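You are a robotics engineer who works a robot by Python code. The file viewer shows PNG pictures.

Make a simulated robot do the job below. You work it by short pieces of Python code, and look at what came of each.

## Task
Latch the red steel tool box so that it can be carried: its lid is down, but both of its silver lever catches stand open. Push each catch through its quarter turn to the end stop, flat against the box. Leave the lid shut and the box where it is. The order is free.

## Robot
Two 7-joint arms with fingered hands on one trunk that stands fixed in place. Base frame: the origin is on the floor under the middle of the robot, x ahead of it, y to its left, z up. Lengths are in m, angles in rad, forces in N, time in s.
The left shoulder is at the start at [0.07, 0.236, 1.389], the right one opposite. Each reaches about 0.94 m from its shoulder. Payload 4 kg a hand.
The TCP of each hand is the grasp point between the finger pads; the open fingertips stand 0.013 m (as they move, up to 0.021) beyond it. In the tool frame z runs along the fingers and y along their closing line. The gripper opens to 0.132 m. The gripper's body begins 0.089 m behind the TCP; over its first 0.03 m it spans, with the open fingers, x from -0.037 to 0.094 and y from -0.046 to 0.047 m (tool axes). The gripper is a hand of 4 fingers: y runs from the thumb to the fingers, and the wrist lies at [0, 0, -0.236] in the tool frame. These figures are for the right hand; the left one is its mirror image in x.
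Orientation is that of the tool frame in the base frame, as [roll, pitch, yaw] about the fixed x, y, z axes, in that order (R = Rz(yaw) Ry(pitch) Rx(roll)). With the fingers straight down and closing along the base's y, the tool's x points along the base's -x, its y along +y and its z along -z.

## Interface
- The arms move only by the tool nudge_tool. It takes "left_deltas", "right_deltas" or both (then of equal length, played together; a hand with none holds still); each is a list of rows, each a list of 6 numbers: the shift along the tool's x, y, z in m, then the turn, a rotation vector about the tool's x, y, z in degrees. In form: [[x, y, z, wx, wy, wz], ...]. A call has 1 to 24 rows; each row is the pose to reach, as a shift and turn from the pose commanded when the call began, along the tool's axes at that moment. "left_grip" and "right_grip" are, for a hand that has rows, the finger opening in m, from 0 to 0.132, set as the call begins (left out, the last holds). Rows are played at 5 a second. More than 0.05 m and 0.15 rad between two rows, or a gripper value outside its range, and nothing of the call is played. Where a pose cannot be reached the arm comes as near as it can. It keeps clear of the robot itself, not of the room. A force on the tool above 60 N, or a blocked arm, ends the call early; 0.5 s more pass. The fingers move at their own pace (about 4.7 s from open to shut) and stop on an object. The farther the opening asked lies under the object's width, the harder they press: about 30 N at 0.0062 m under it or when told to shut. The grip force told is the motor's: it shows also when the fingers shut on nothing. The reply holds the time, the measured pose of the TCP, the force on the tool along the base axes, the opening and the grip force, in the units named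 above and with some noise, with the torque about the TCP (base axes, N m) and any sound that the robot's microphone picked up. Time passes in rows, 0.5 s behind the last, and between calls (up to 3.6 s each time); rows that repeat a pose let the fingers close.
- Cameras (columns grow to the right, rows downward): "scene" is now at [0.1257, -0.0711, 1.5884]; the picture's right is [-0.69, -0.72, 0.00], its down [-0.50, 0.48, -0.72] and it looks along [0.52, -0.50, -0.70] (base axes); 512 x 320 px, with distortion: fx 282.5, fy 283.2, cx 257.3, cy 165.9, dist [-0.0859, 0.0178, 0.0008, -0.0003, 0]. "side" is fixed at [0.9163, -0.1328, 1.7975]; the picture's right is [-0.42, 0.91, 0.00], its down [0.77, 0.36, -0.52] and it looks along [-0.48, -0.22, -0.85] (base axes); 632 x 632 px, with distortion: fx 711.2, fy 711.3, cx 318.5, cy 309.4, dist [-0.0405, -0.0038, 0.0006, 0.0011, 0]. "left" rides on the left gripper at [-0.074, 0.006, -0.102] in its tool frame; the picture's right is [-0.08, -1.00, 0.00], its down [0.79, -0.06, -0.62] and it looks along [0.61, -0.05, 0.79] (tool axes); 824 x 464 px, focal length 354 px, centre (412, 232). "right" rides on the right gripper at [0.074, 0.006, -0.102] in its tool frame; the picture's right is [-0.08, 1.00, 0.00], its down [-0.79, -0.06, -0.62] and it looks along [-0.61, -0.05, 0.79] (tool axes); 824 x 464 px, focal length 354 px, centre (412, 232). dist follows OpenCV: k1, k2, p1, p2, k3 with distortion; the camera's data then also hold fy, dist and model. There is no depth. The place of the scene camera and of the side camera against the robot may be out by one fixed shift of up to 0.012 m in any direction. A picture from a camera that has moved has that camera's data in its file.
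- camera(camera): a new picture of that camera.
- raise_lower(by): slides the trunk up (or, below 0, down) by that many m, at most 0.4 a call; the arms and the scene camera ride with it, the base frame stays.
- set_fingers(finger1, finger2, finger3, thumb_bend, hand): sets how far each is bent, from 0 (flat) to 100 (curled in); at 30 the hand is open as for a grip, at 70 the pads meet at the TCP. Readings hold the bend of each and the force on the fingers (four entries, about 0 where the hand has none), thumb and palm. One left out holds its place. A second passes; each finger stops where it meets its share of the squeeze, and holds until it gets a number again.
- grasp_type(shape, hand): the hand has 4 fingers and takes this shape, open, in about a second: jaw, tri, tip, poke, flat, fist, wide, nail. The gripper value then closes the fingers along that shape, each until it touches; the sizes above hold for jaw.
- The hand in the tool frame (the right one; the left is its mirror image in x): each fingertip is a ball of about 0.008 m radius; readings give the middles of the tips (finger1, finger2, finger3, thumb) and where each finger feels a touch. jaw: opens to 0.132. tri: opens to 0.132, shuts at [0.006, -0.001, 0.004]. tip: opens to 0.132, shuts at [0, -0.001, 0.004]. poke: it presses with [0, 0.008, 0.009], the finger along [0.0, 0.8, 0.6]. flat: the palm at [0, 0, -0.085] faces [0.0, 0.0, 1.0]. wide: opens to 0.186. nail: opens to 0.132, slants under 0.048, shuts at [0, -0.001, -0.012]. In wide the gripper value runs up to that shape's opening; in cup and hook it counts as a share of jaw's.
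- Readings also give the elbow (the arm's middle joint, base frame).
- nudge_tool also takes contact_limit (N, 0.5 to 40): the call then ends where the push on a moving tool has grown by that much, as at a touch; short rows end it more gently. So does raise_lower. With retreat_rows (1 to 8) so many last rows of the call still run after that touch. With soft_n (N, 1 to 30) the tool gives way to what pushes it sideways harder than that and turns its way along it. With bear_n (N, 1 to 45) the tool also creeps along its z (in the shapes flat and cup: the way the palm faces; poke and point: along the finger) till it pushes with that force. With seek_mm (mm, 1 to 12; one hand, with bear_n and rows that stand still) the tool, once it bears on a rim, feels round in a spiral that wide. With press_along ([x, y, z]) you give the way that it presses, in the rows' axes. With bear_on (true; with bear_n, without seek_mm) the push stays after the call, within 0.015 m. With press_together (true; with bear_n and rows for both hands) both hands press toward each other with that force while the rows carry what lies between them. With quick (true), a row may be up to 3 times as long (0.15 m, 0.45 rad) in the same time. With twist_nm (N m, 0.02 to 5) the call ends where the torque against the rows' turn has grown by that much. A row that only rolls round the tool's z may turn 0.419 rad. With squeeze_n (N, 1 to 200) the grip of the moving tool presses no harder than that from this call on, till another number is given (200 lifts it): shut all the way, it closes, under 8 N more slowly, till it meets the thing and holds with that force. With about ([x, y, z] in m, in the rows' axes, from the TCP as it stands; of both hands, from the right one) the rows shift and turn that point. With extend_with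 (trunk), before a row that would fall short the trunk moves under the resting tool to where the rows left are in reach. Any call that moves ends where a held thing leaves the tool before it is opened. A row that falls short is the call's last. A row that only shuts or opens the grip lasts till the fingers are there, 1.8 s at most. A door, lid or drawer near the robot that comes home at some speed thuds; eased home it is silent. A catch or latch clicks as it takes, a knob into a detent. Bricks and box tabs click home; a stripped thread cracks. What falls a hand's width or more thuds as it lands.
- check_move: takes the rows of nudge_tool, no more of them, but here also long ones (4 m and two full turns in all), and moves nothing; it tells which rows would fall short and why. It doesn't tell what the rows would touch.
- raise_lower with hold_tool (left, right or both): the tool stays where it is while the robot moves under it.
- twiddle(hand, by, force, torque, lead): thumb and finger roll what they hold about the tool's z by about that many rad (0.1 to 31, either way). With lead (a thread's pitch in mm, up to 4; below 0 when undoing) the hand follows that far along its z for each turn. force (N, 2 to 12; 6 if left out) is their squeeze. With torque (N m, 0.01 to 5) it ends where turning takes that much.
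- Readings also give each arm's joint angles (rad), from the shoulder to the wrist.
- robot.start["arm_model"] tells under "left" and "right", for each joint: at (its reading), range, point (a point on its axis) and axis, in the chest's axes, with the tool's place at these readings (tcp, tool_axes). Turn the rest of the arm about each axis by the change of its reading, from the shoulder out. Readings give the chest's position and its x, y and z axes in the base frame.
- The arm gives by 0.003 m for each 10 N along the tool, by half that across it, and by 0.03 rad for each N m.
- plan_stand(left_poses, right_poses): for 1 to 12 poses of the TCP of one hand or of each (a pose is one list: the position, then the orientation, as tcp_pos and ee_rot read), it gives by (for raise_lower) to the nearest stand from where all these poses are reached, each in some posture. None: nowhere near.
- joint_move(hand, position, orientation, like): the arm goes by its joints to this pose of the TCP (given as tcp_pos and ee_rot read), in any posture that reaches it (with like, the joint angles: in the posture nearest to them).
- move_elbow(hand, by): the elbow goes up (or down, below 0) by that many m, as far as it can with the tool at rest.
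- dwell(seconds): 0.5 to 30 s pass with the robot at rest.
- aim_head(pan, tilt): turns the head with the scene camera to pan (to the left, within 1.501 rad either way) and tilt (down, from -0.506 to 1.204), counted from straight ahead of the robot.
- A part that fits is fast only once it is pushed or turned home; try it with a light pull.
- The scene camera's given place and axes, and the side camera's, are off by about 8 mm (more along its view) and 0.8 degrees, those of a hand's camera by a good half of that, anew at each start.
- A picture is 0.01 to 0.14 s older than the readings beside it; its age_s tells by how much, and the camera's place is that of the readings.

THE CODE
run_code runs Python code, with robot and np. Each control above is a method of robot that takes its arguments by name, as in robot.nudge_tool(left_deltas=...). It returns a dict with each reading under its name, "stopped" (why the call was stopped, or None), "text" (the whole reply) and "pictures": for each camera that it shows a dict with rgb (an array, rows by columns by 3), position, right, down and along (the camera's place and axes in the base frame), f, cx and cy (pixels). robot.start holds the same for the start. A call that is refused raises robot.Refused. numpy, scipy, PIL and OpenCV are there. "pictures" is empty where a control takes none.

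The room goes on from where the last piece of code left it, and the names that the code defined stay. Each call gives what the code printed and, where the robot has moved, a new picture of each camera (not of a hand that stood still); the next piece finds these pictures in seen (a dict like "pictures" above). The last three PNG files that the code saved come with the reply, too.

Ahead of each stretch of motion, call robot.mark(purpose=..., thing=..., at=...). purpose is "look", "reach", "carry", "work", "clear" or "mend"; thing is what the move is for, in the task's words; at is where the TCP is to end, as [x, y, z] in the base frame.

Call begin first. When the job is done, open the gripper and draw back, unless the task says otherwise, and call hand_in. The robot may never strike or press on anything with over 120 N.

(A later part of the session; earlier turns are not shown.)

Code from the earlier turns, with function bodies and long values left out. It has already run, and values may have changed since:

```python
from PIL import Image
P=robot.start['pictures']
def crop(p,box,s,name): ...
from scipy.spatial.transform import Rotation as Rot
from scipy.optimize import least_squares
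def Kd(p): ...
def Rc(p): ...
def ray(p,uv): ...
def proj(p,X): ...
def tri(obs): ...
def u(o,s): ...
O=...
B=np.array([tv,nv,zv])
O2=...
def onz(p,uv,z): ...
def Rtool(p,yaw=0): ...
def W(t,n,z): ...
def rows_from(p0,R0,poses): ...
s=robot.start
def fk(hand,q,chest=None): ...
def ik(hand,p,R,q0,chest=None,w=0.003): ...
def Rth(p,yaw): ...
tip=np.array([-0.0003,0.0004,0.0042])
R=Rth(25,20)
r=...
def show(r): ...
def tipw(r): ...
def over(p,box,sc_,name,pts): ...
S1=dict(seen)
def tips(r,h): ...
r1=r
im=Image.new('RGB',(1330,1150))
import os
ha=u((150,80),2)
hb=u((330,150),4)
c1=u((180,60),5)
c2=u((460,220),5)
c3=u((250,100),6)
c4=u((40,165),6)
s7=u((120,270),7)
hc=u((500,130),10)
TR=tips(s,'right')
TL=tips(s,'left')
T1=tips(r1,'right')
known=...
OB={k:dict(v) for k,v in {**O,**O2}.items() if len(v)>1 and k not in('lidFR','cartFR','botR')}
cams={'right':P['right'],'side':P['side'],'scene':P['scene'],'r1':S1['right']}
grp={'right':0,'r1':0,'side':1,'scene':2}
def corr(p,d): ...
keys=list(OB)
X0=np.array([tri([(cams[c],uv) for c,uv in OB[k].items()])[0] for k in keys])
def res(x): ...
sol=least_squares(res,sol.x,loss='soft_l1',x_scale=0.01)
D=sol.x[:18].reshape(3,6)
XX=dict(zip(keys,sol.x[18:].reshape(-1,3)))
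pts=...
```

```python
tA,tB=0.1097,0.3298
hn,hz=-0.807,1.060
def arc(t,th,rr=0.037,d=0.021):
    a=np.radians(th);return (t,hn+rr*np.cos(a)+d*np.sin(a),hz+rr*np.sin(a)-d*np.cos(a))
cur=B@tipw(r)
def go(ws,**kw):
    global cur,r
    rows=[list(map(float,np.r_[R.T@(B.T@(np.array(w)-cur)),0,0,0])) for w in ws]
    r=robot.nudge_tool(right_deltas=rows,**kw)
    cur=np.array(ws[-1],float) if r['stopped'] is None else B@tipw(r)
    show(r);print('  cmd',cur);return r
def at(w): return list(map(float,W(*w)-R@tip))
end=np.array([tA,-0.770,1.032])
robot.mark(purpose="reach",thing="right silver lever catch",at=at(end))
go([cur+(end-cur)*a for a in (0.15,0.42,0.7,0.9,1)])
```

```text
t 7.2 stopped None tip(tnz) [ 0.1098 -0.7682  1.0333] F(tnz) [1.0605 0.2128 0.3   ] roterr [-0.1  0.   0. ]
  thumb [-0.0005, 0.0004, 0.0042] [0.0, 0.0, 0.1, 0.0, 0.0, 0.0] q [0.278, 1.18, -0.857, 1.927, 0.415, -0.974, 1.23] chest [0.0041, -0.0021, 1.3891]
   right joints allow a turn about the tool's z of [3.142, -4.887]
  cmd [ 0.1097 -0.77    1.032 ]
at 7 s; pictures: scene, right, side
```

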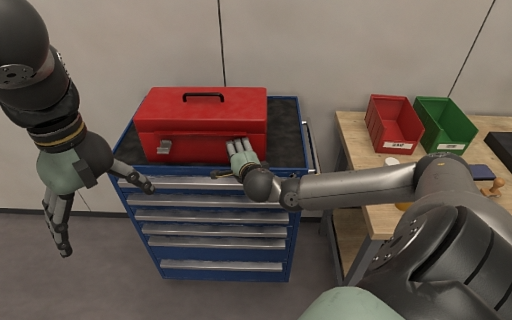

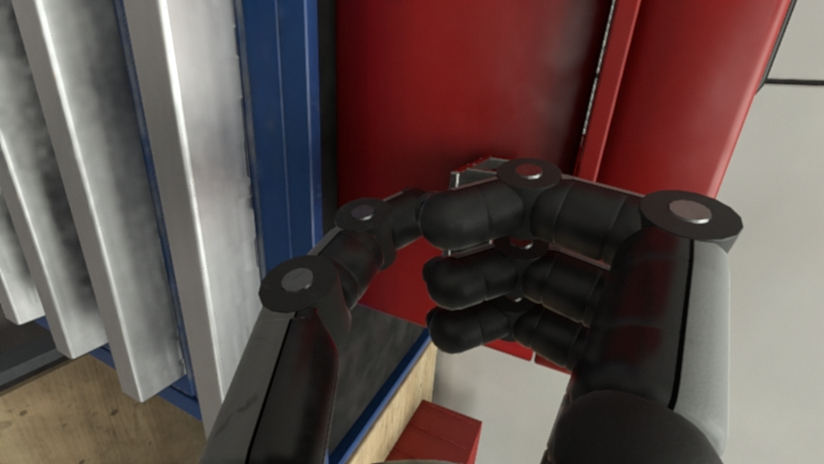

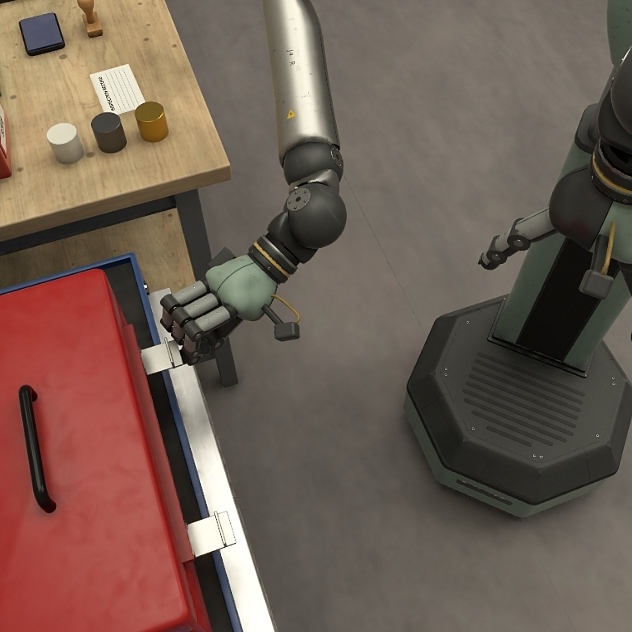

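```python
cur=np.array([0.1096,-0.768,1.0332])
ws=[arc(tA,th) for th in (0,8,16,24,32,40,48,56,63,70,76,81,85,88,90)]
robot.mark(purpose="work",thing="right silver lever catch",at=at(ws[-1]))
go(ws,contact_limit=10)
pc={c:robot.camera(camera=c)['pictures'][c] for c in ('scene','side','right')}
crop(pc['side'],(90,260,240,400),7,'a.png');crop(pc['right'],(320,90,600,280),4,'b.png')
```

```text
t 11.0 stopped None tip(tnz) [ 0.1104 -0.7835  1.0982] F(tnz) [ 0.495  -0.0704 -0.3   ] roterr [-0.1  0.   0. ]
  thumb [0.0, 0.0005, 0.0027] [0.0, 0.0, 0.0, 0.0, 0.0, 0.1] q [0.305, 1.271, -0.688, 2.002, 0.054, -1.025, 1.477] chest [0.0041, -0.0021, 1.3894]
   right joints allow a turn about the tool's z of [3.316, -4.712]
   heard click
  cmd [ 0.1097 -0.786   1.097 ]
at 11 s; pictures: scene, right, side, a.png, b.png
```

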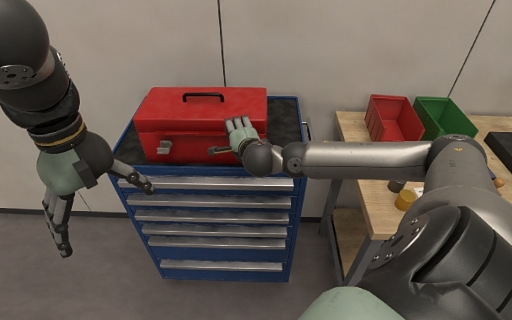

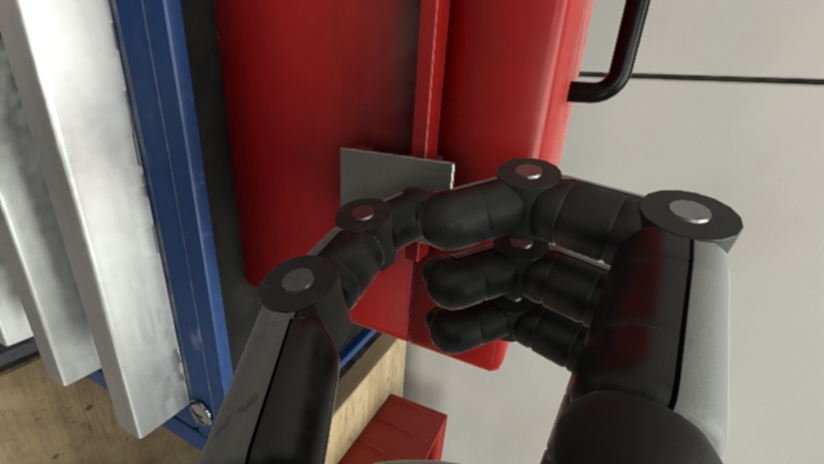

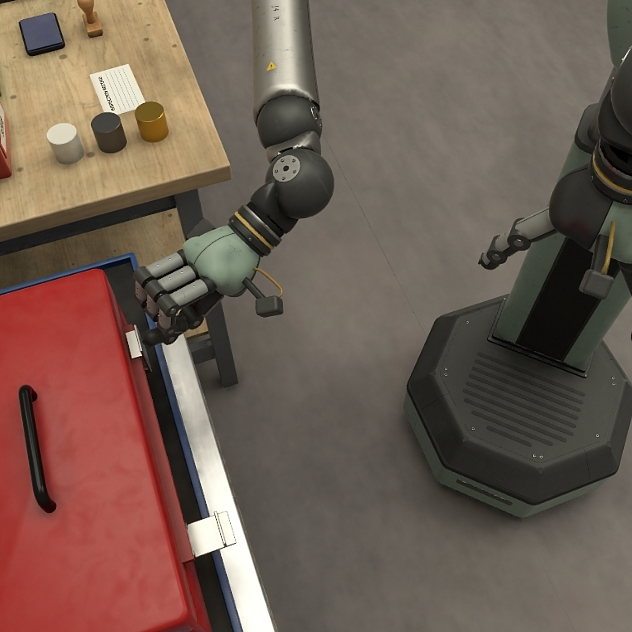

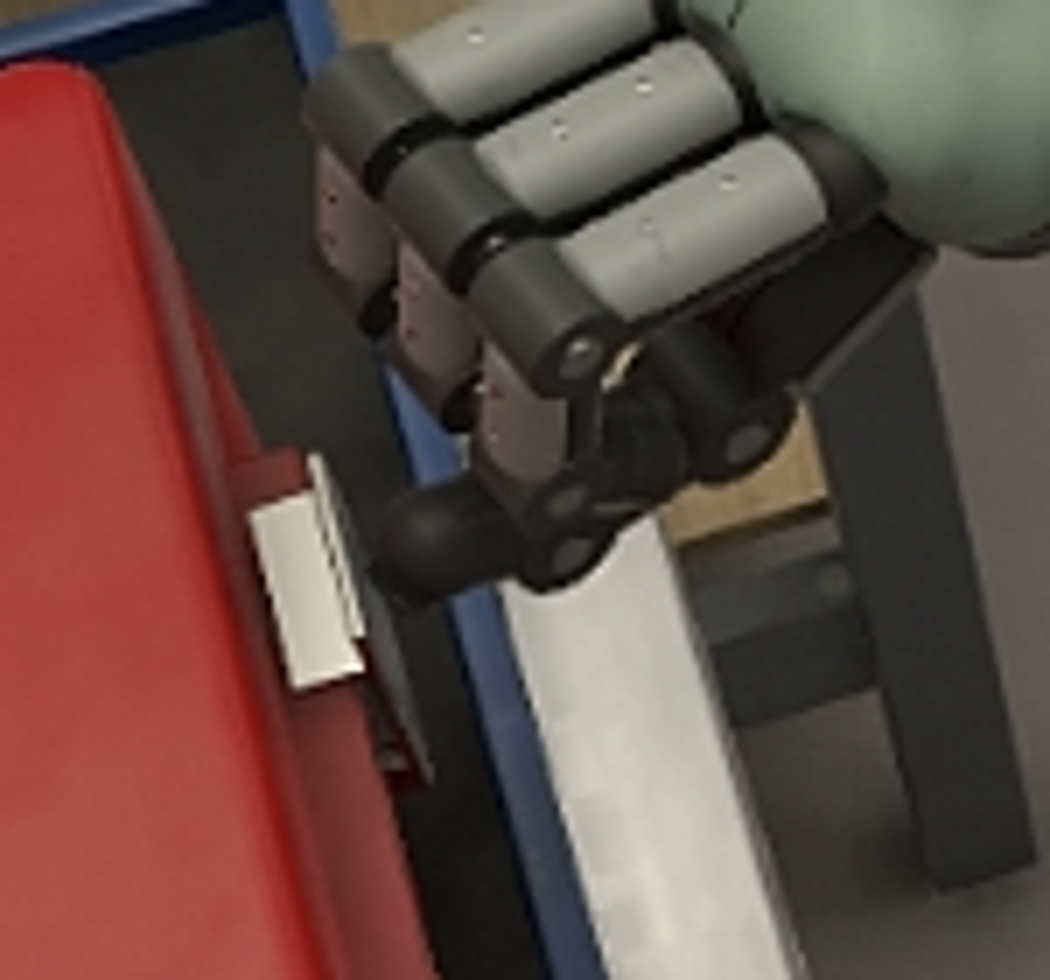

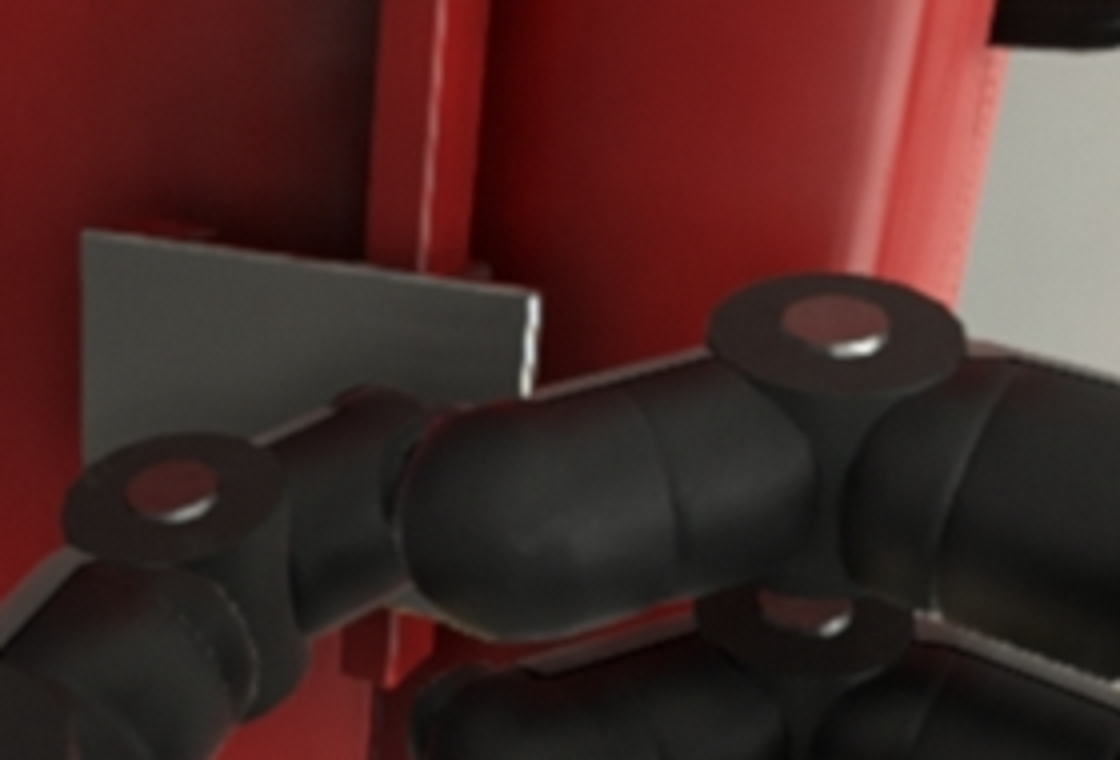

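```python
sa=u((90,260),7);rr_=u((320,90),4)
Cs,Cr=corr(pc['side'],D[1]),corr(pc['right'],D[0])
for nm,a,b in (('top',sa(366,634),rr_(533,293)),('bottom',sa(433,777),rr_(84,232)),('hook',sa(294,688),rr_(490,263))):
    X,e=tri([(Cs,a),(Cr,b)]);print(nm,B@X,np.ravel(e))
print(B@onz(Cs,sa(366,634),1.106),B@onz(Cs,sa(433,777),1.062),B@onz(Cs,sa(294,688),1.096),B@onz(Cs,sa(357,684),1.092),B@onz(Cs,sa(283,700),1.092))
```

```text
top [ 0.1277 -0.7984  1.1061] [0.0946 0.3072 0.3528 0.8202]
bottom [ 0.1274 -0.7978  1.0544] [0.2674 0.489  0.7834 1.319 ]
hook [ 0.1278 -0.8121  1.0965] [0.1435 0.4103 0.4525 1.0138]
[ 0.1272 -0.7984  1.106 ] [ 0.1309 -0.7974  1.062 ] [ 0.1269 -0.8122  1.096 ] [ 0.1273 -0.8029  1.092 ] [ 0.1261 -0.8147  1.092 ]
at 11 s; pictures: none, as the robot has not moved
```

```python
ws=[(tA,n,1.096) for n in (-0.788,-0.7895,-0.791,-0.792,-0.793)]
robot.mark(purpose="work",thing="right silver lever catch",at=at(ws[-1]))
go(ws,contact_limit=3.5)
pc={c:robot.camera(camera=c)['pictures'][c] for c in ('scene','side','right')}
crop(pc['side'],(90,260,240,400),7,'a.png')
path=[(tA+0.002,-0.775,1.095),(tA+0.012,-0.752,1.09),(tA+0.04,-0.738,1.078),(tA+0.08,-0.733,1.063),(tA+0.12,-0.732,1.048),(tA+0.16,-0.732,1.036),(tA+0.195,-0.735,1.031),(tB-0.006,-0.745,1.031),(tB,-0.759,1.0315),(tB,-0.770,1.032)]
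allw=path+[arc(tB,th) for th in (0,30,60,90)]+[(tB,-0.793,1.096),(tB-0.01,-0.76,1.095),(tB-0.1,-0.69,1.09)]
print(robot.check_move(right_deltas=[list(map(float,np.r_[R.T@(B.T@(np.array(w)-cur)),0,0,0])) for w in allw])['text'])
```

```text
t 12.0 stopped stopped in row 2 (right hand): the force on the tool changed by as much as was asked; the commanded pose now lies on the row's line, as far along as the tool got tip(tnz) [ 0.1096 -0.786   1.0963] F(tnz) [-0.0708  0.0707  0.    ] roterr [-0.2  0.1  0. ]
  thumb [0.0, 0.0005, 0.0027] [0.0, 0.0, 0.0, 0.1, 0.1, 0.1] q [0.305, 1.267, -0.688, 1.998, 0.056, -1.023, 1.473] chest [0.0042, -0.0022, 1.3894]
   right joints allow a turn about the tool's z of [3.316, -4.712]
   stopped in row 2 (right hand) the force on the tool changed by as much as was asked; the commanded pose now lies on the row's line, as far along as the tool got
  cmd [ 0.1096 -0.786   1.0963]
every row is in reach
right fingertips at the last pose, as now bent (base frame): [[0.634, -0.293, 1.115], [0.624, -0.314, 1.115], [0.614, -0.334, 1.115], [0.649, -0.325, 1.09]]
at 12 s; pictures: scene, side, a.png
```

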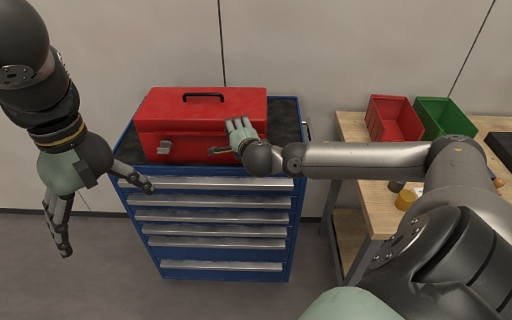

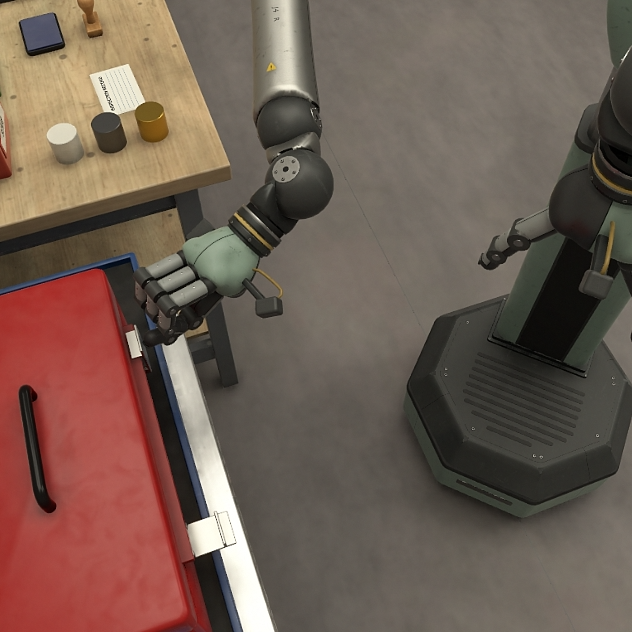

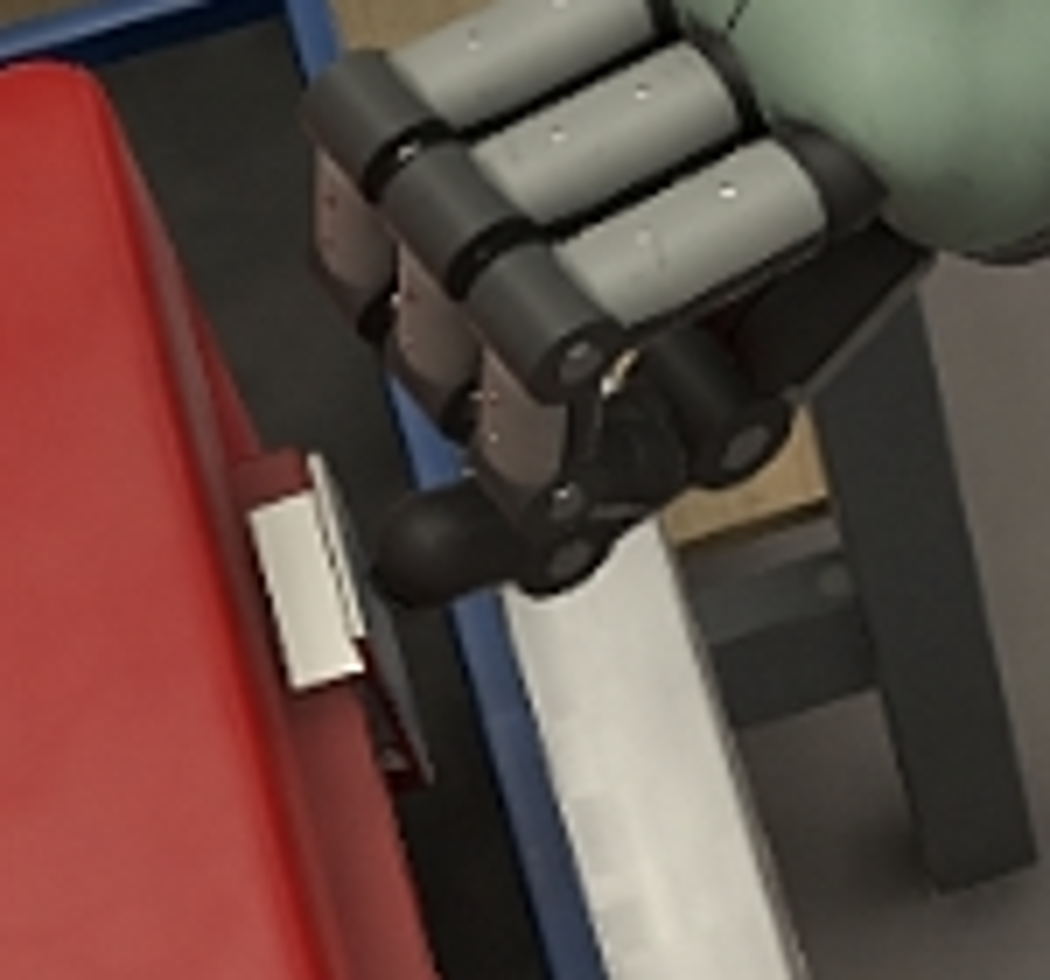

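```python
tip=np.array(r['right_fingertips'][3])
robot.mark(purpose="reach",thing="left silver lever catch",at=at(path[-1]))
go(path)
pc={c:robot.camera(camera=c)['pictures'][c] for c in ('scene','side','right')}
crop(pc['side'],(150,440,300,580),7,'a.png')
```

```text
t 14.6 stopped None tip(tnz) [ 0.3291 -0.7687  1.0326] F(tnz) [-0.4956  0.9189  0.8   ] roterr [-0.2  0.1  0.1]
  thumb [0.0, 0.0005, 0.0027] [0.1, 0.0, 0.0, 0.1, 0.0, 0.0] q [0.716, 0.595, -1.058, 1.44, 0.478, -1.07, 0.972] chest [0.0049, -0.0023, 1.3892]
   right joints allow a turn about the tool's z of [3.142, -6.109]
  cmd [ 0.3298 -0.77    1.032 ]
at 15 s; pictures: scene, right, side, a.png
```

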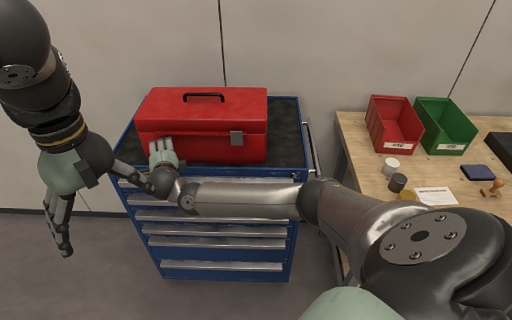

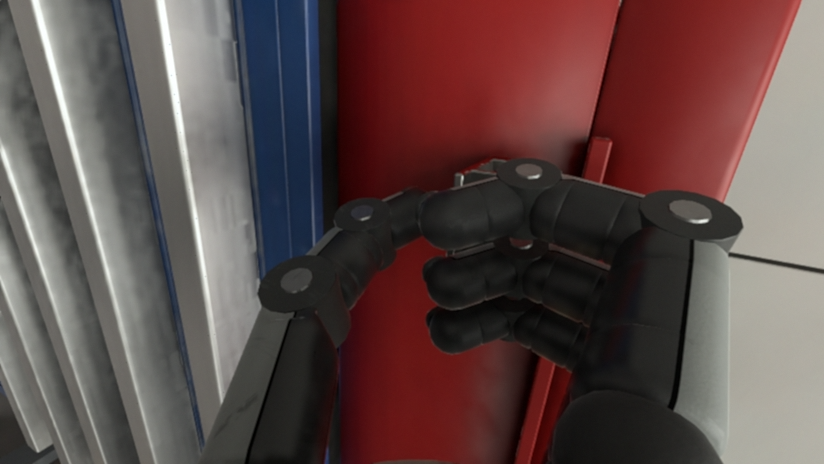

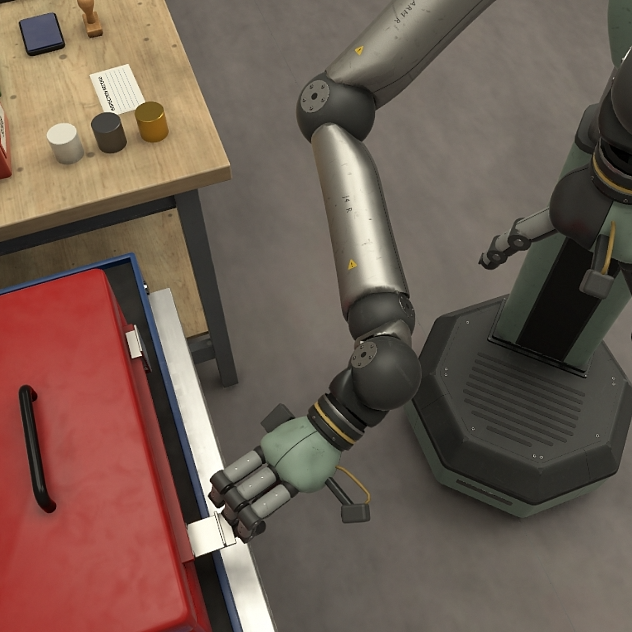

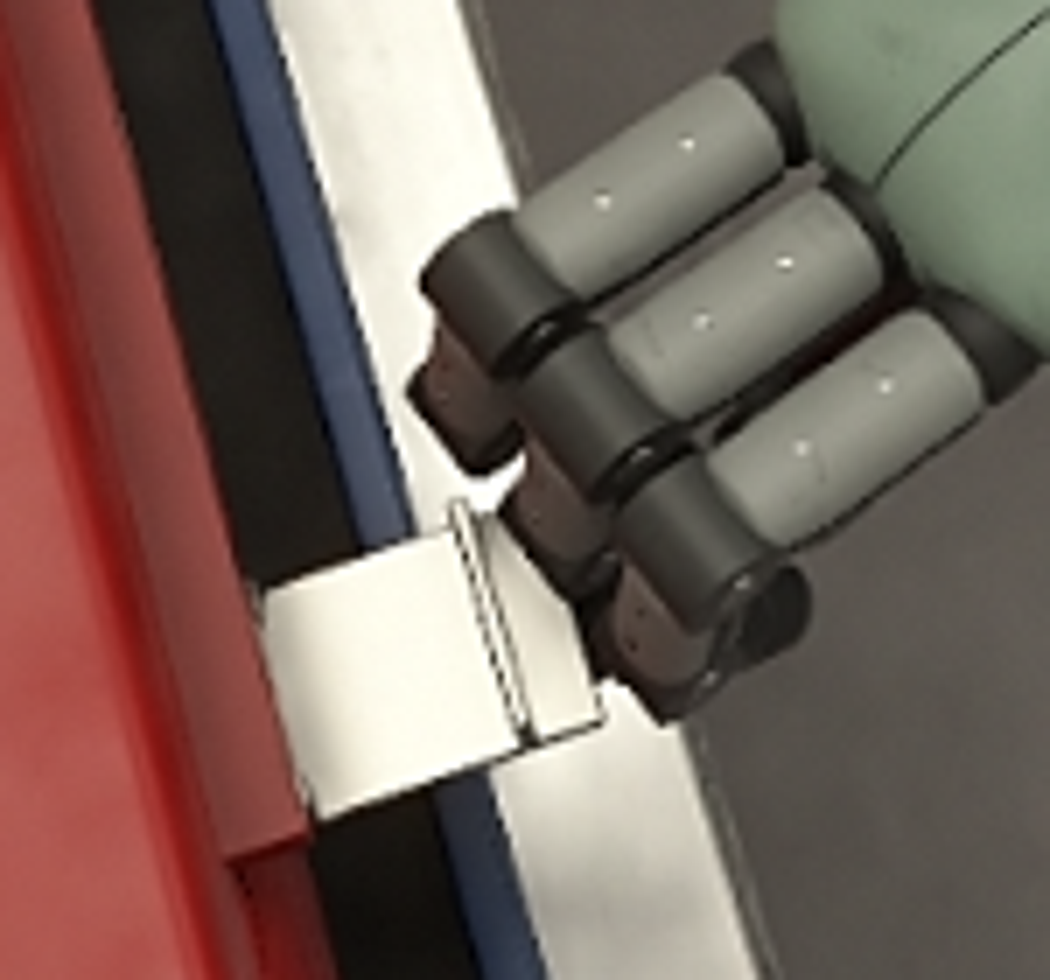

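```python
ws=[arc(tB,th) for th in (0,8,16,24,32,40,48,56,63,70,76,81,85,88,90)]+[(tB,-0.7878,1.097),(tB,-0.789,1.097)]
robot.mark(purpose="work",thing="left silver lever catch",at=at(ws[-1]))
go(ws,contact_limit=10)
pc={c:robot.camera(camera=c)['pictures'][c] for c in ('scene','side','right')}
crop(pc['side'],(130,450,280,590),7,'a.png');crop(pc['right'],(320,90,600,280),4,'b.png')
```

```text
t 18.8 stopped None tip(tnz) [ 0.3292 -0.7853  1.0966] F(tnz) [-1.2058  5.8682  0.3   ] roterr [-0.2  0.2  0.1]
  thumb [0.0, 0.0005, 0.0027] [0.0, 0.0, 0.1, 0.1, 5.0, 0.0] q [0.737, 0.611, -0.906, 1.52, 0.358, -1.143, 0.92] chest [0.0034, -0.0007, 1.3891]
   right_touch [None, None, None, [-0.0063, 0.003, 0.0145]]
   right joints allow a turn about the tool's z of [3.142, -6.109]
   heard click
  cmd [ 0.3298 -0.789   1.097 ]
at 19 s; pictures: scene, right, side, a.png, b.png
```

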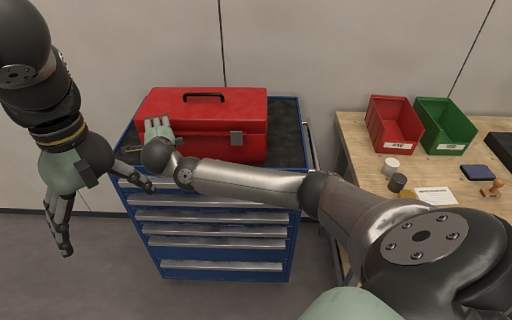

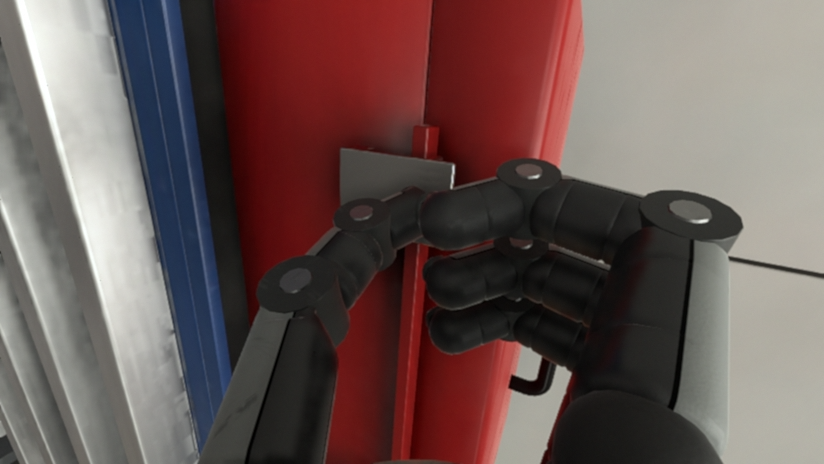

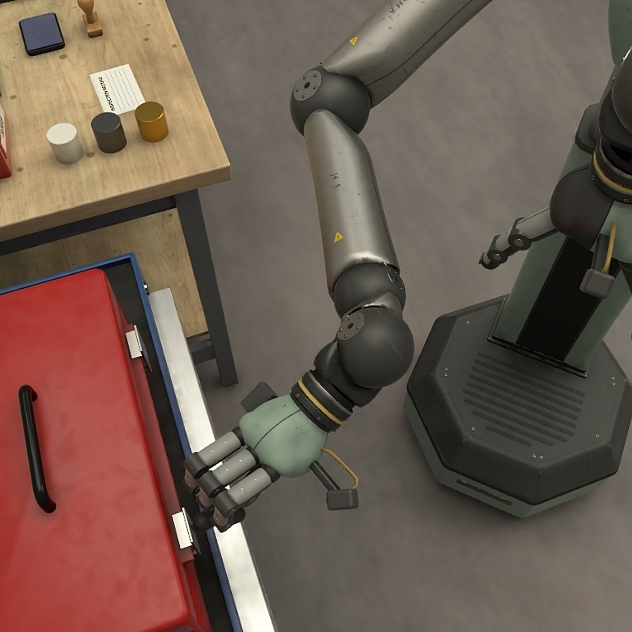

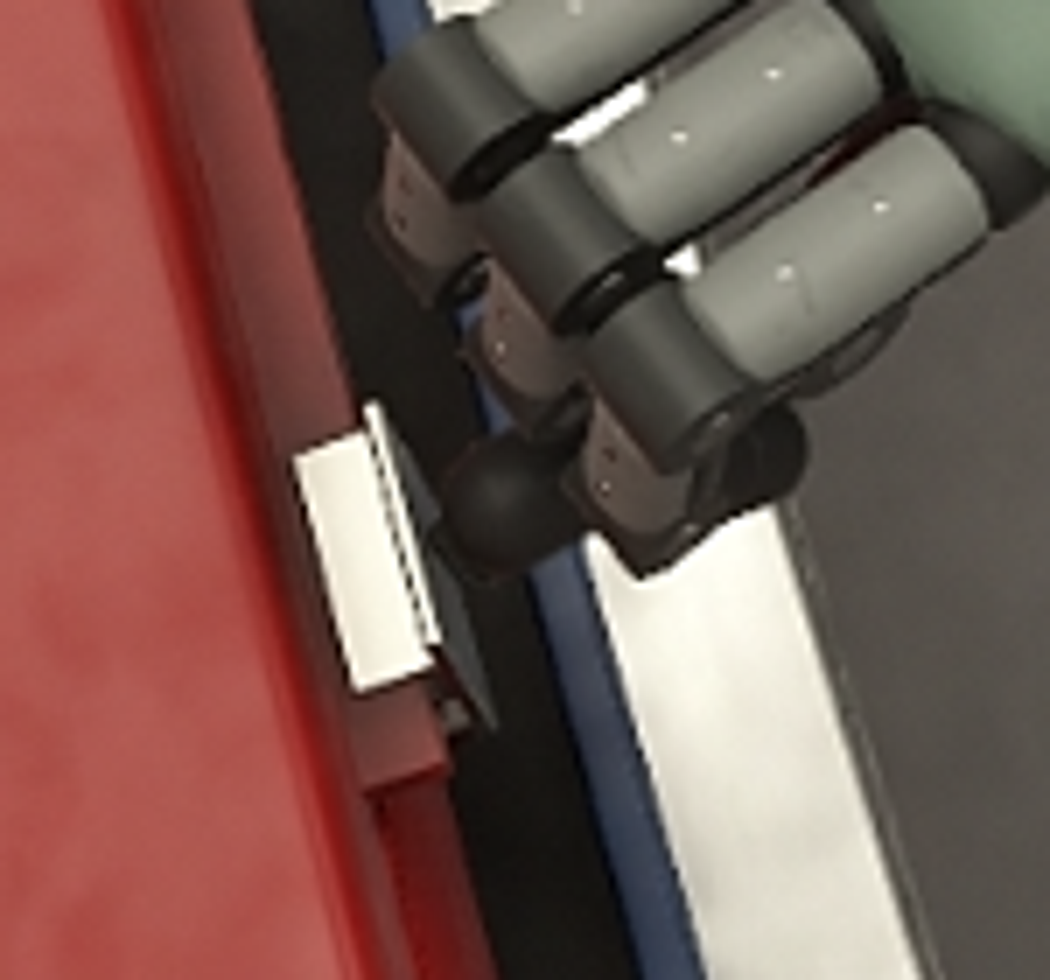

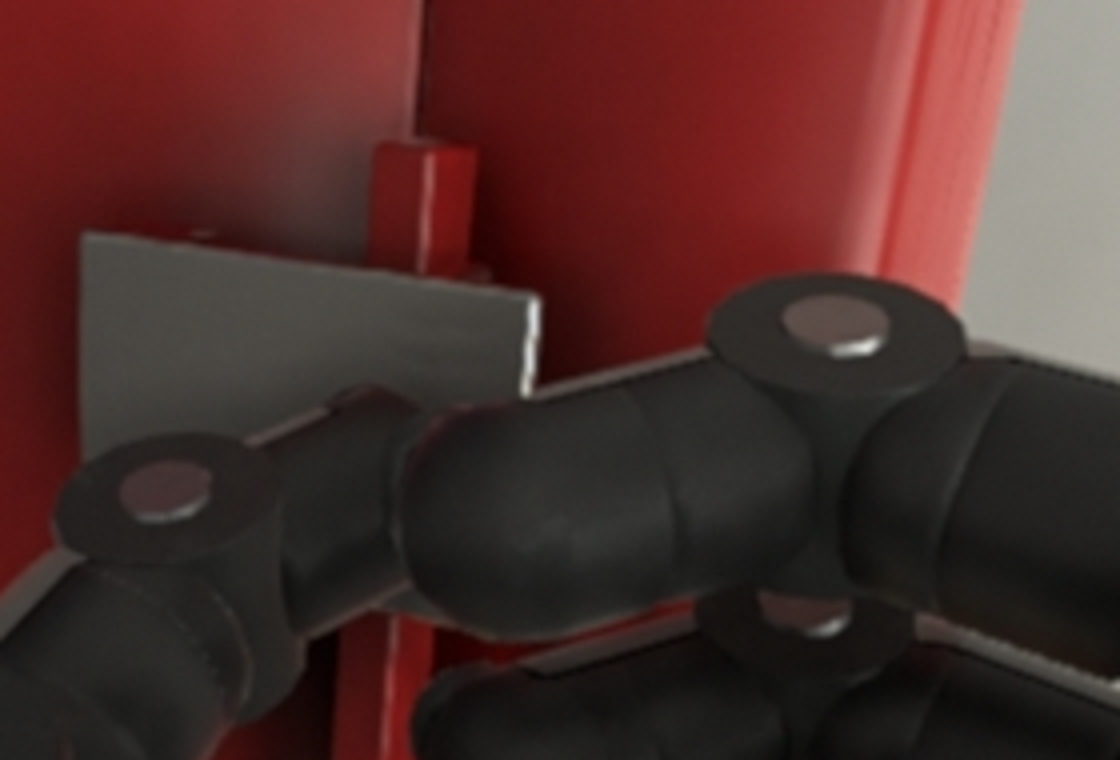

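```python
ws=[(0.327,-0.778,1.096),(0.315,-0.758,1.091),(0.288,-0.741,1.082),(0.255,-0.724,1.074),(0.222,-0.705,1.07),(0.195,-0.686,1.07),(0.178,-0.673,1.07),(0.172,-0.668,1.07)]
L=np.array([0.4775,-0.16,1.24])
print([round(float(np.linalg.norm(W(*w)+R@np.array([0,0,-0.239])-L)),3) for w in ws])
robot.mark(purpose="clear",thing="red steel tool box",at=at(ws[-1]))
try:
    go(ws,right_grip=0.132)
except robot.Refused as e:
    print('refused',e); go(ws)
print(r['right_shape'],r['right_finger_gap'],r['right_bend'])
```

```text
[0.134, 0.116, 0.104, 0.105, 0.115, 0.129, 0.14, 0.145]
t 21.4 stopped None tip(tnz) [ 0.1719 -0.6681  1.0718] F(tnz) [-0.5655 -0.2832 -0.3   ] roterr [-0.1  0.   0.1]
  thumb [0.0, 0.0005, 0.0027] [0.0, 0.0, 0.0, 0.0, 0.0, 0.1] q [0.883, 0.988, -1.695, 2.084, 1.396, -1.302, 0.564] chest [0.0041, -0.0021, 1.3881]
   right joints allow a turn about the tool's z of [3.491, -6.283]
  cmd [ 0.172 -0.668  1.07 ]
poke 0.0 [81.0, 80.0, 81.0, 34.0]
at 21 s; pictures: scene, right, side
```

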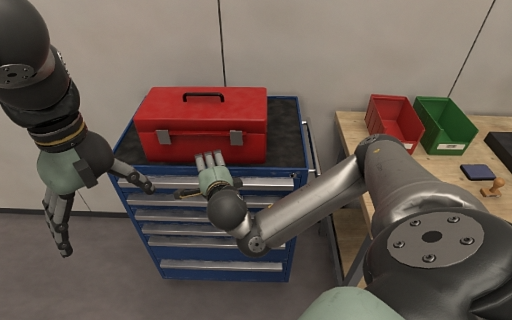

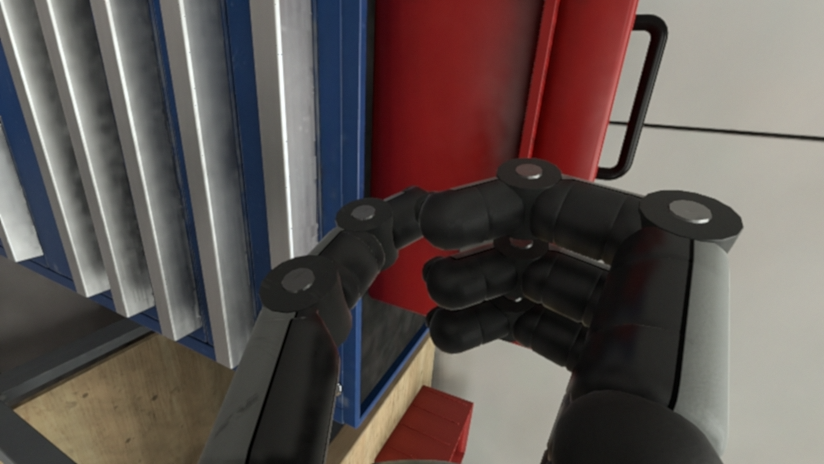

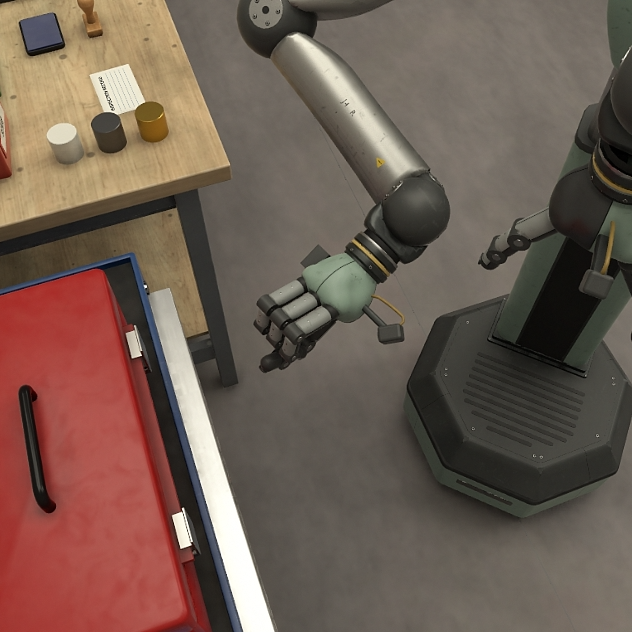

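```python
r=robot.grasp_type(shape='jaw',hand='right');print(r['right_shape'],r['right_finger_gap'],r['right_contact_force'],r.get('heard'))
pc={c:robot.camera(camera=c)['pictures'][c] for c in ('scene','side')}
a=np.hstack([P['side']['rgb'][250:632,0:260],pc['side']['rgb'][250:632,0:260]])
Image.fromarray(a).resize((1560,1146),Image.BICUBIC).save('a.png')
crop(pc['scene'],(125,75,285,185),8,'b.png')
```

```text
jaw 0.13 [0.9, 0.7, -0.9] None
at 22 s; pictures: scene, right, side, a.png, b.png
```

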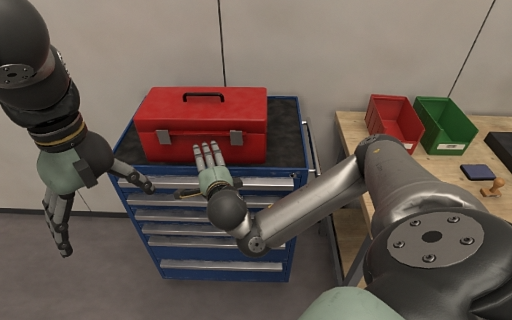

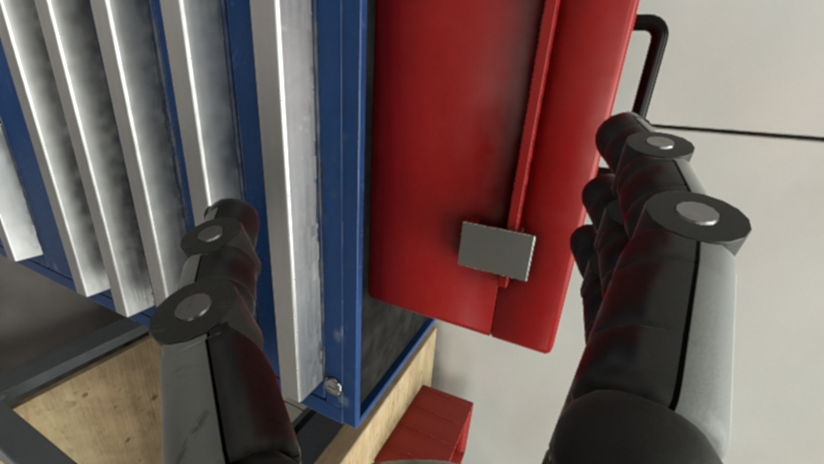

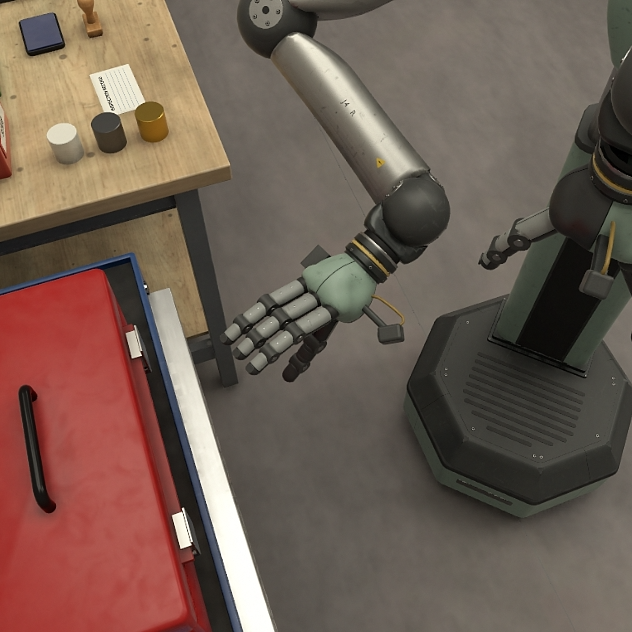

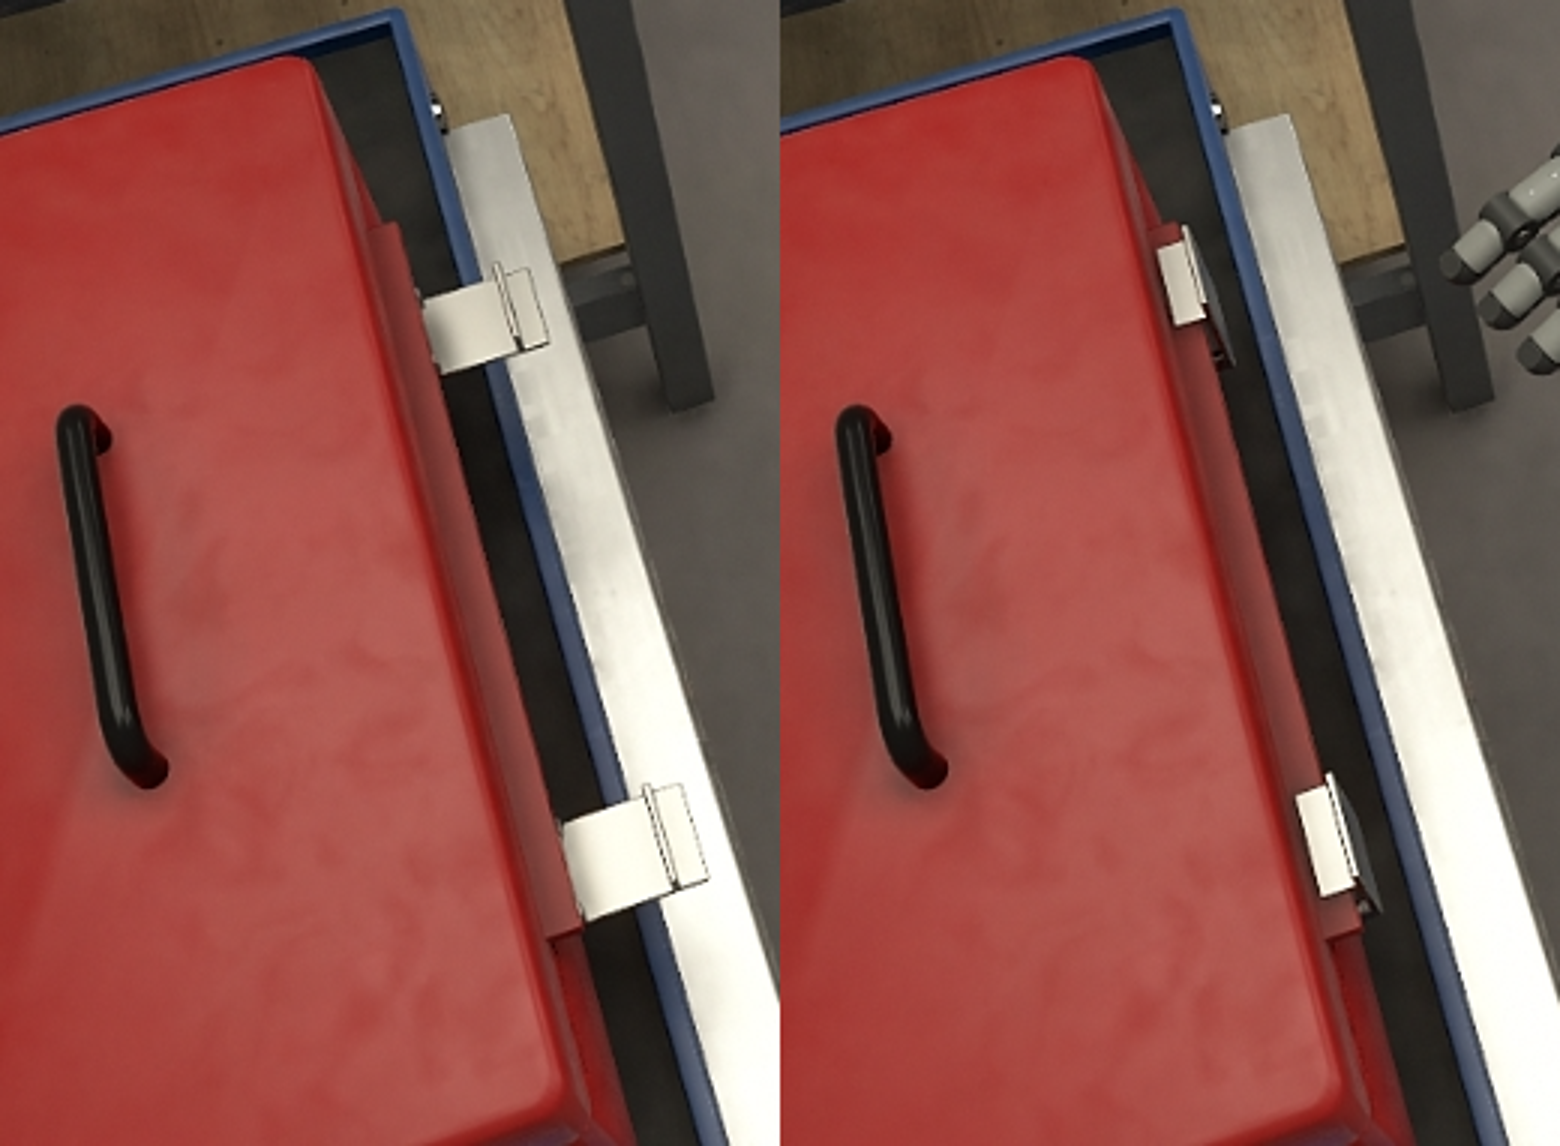

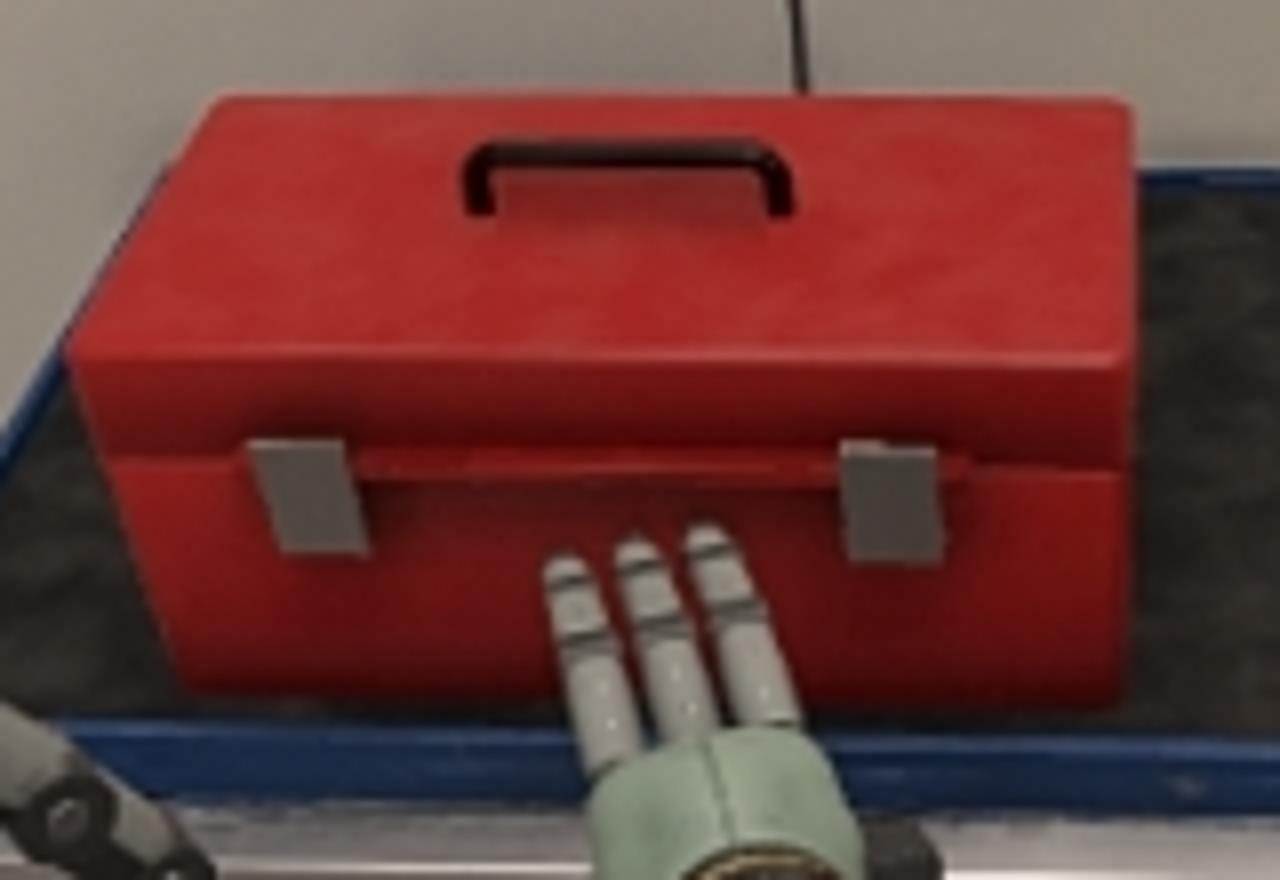

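Request:
hand_in()

```text
Handed in.
```

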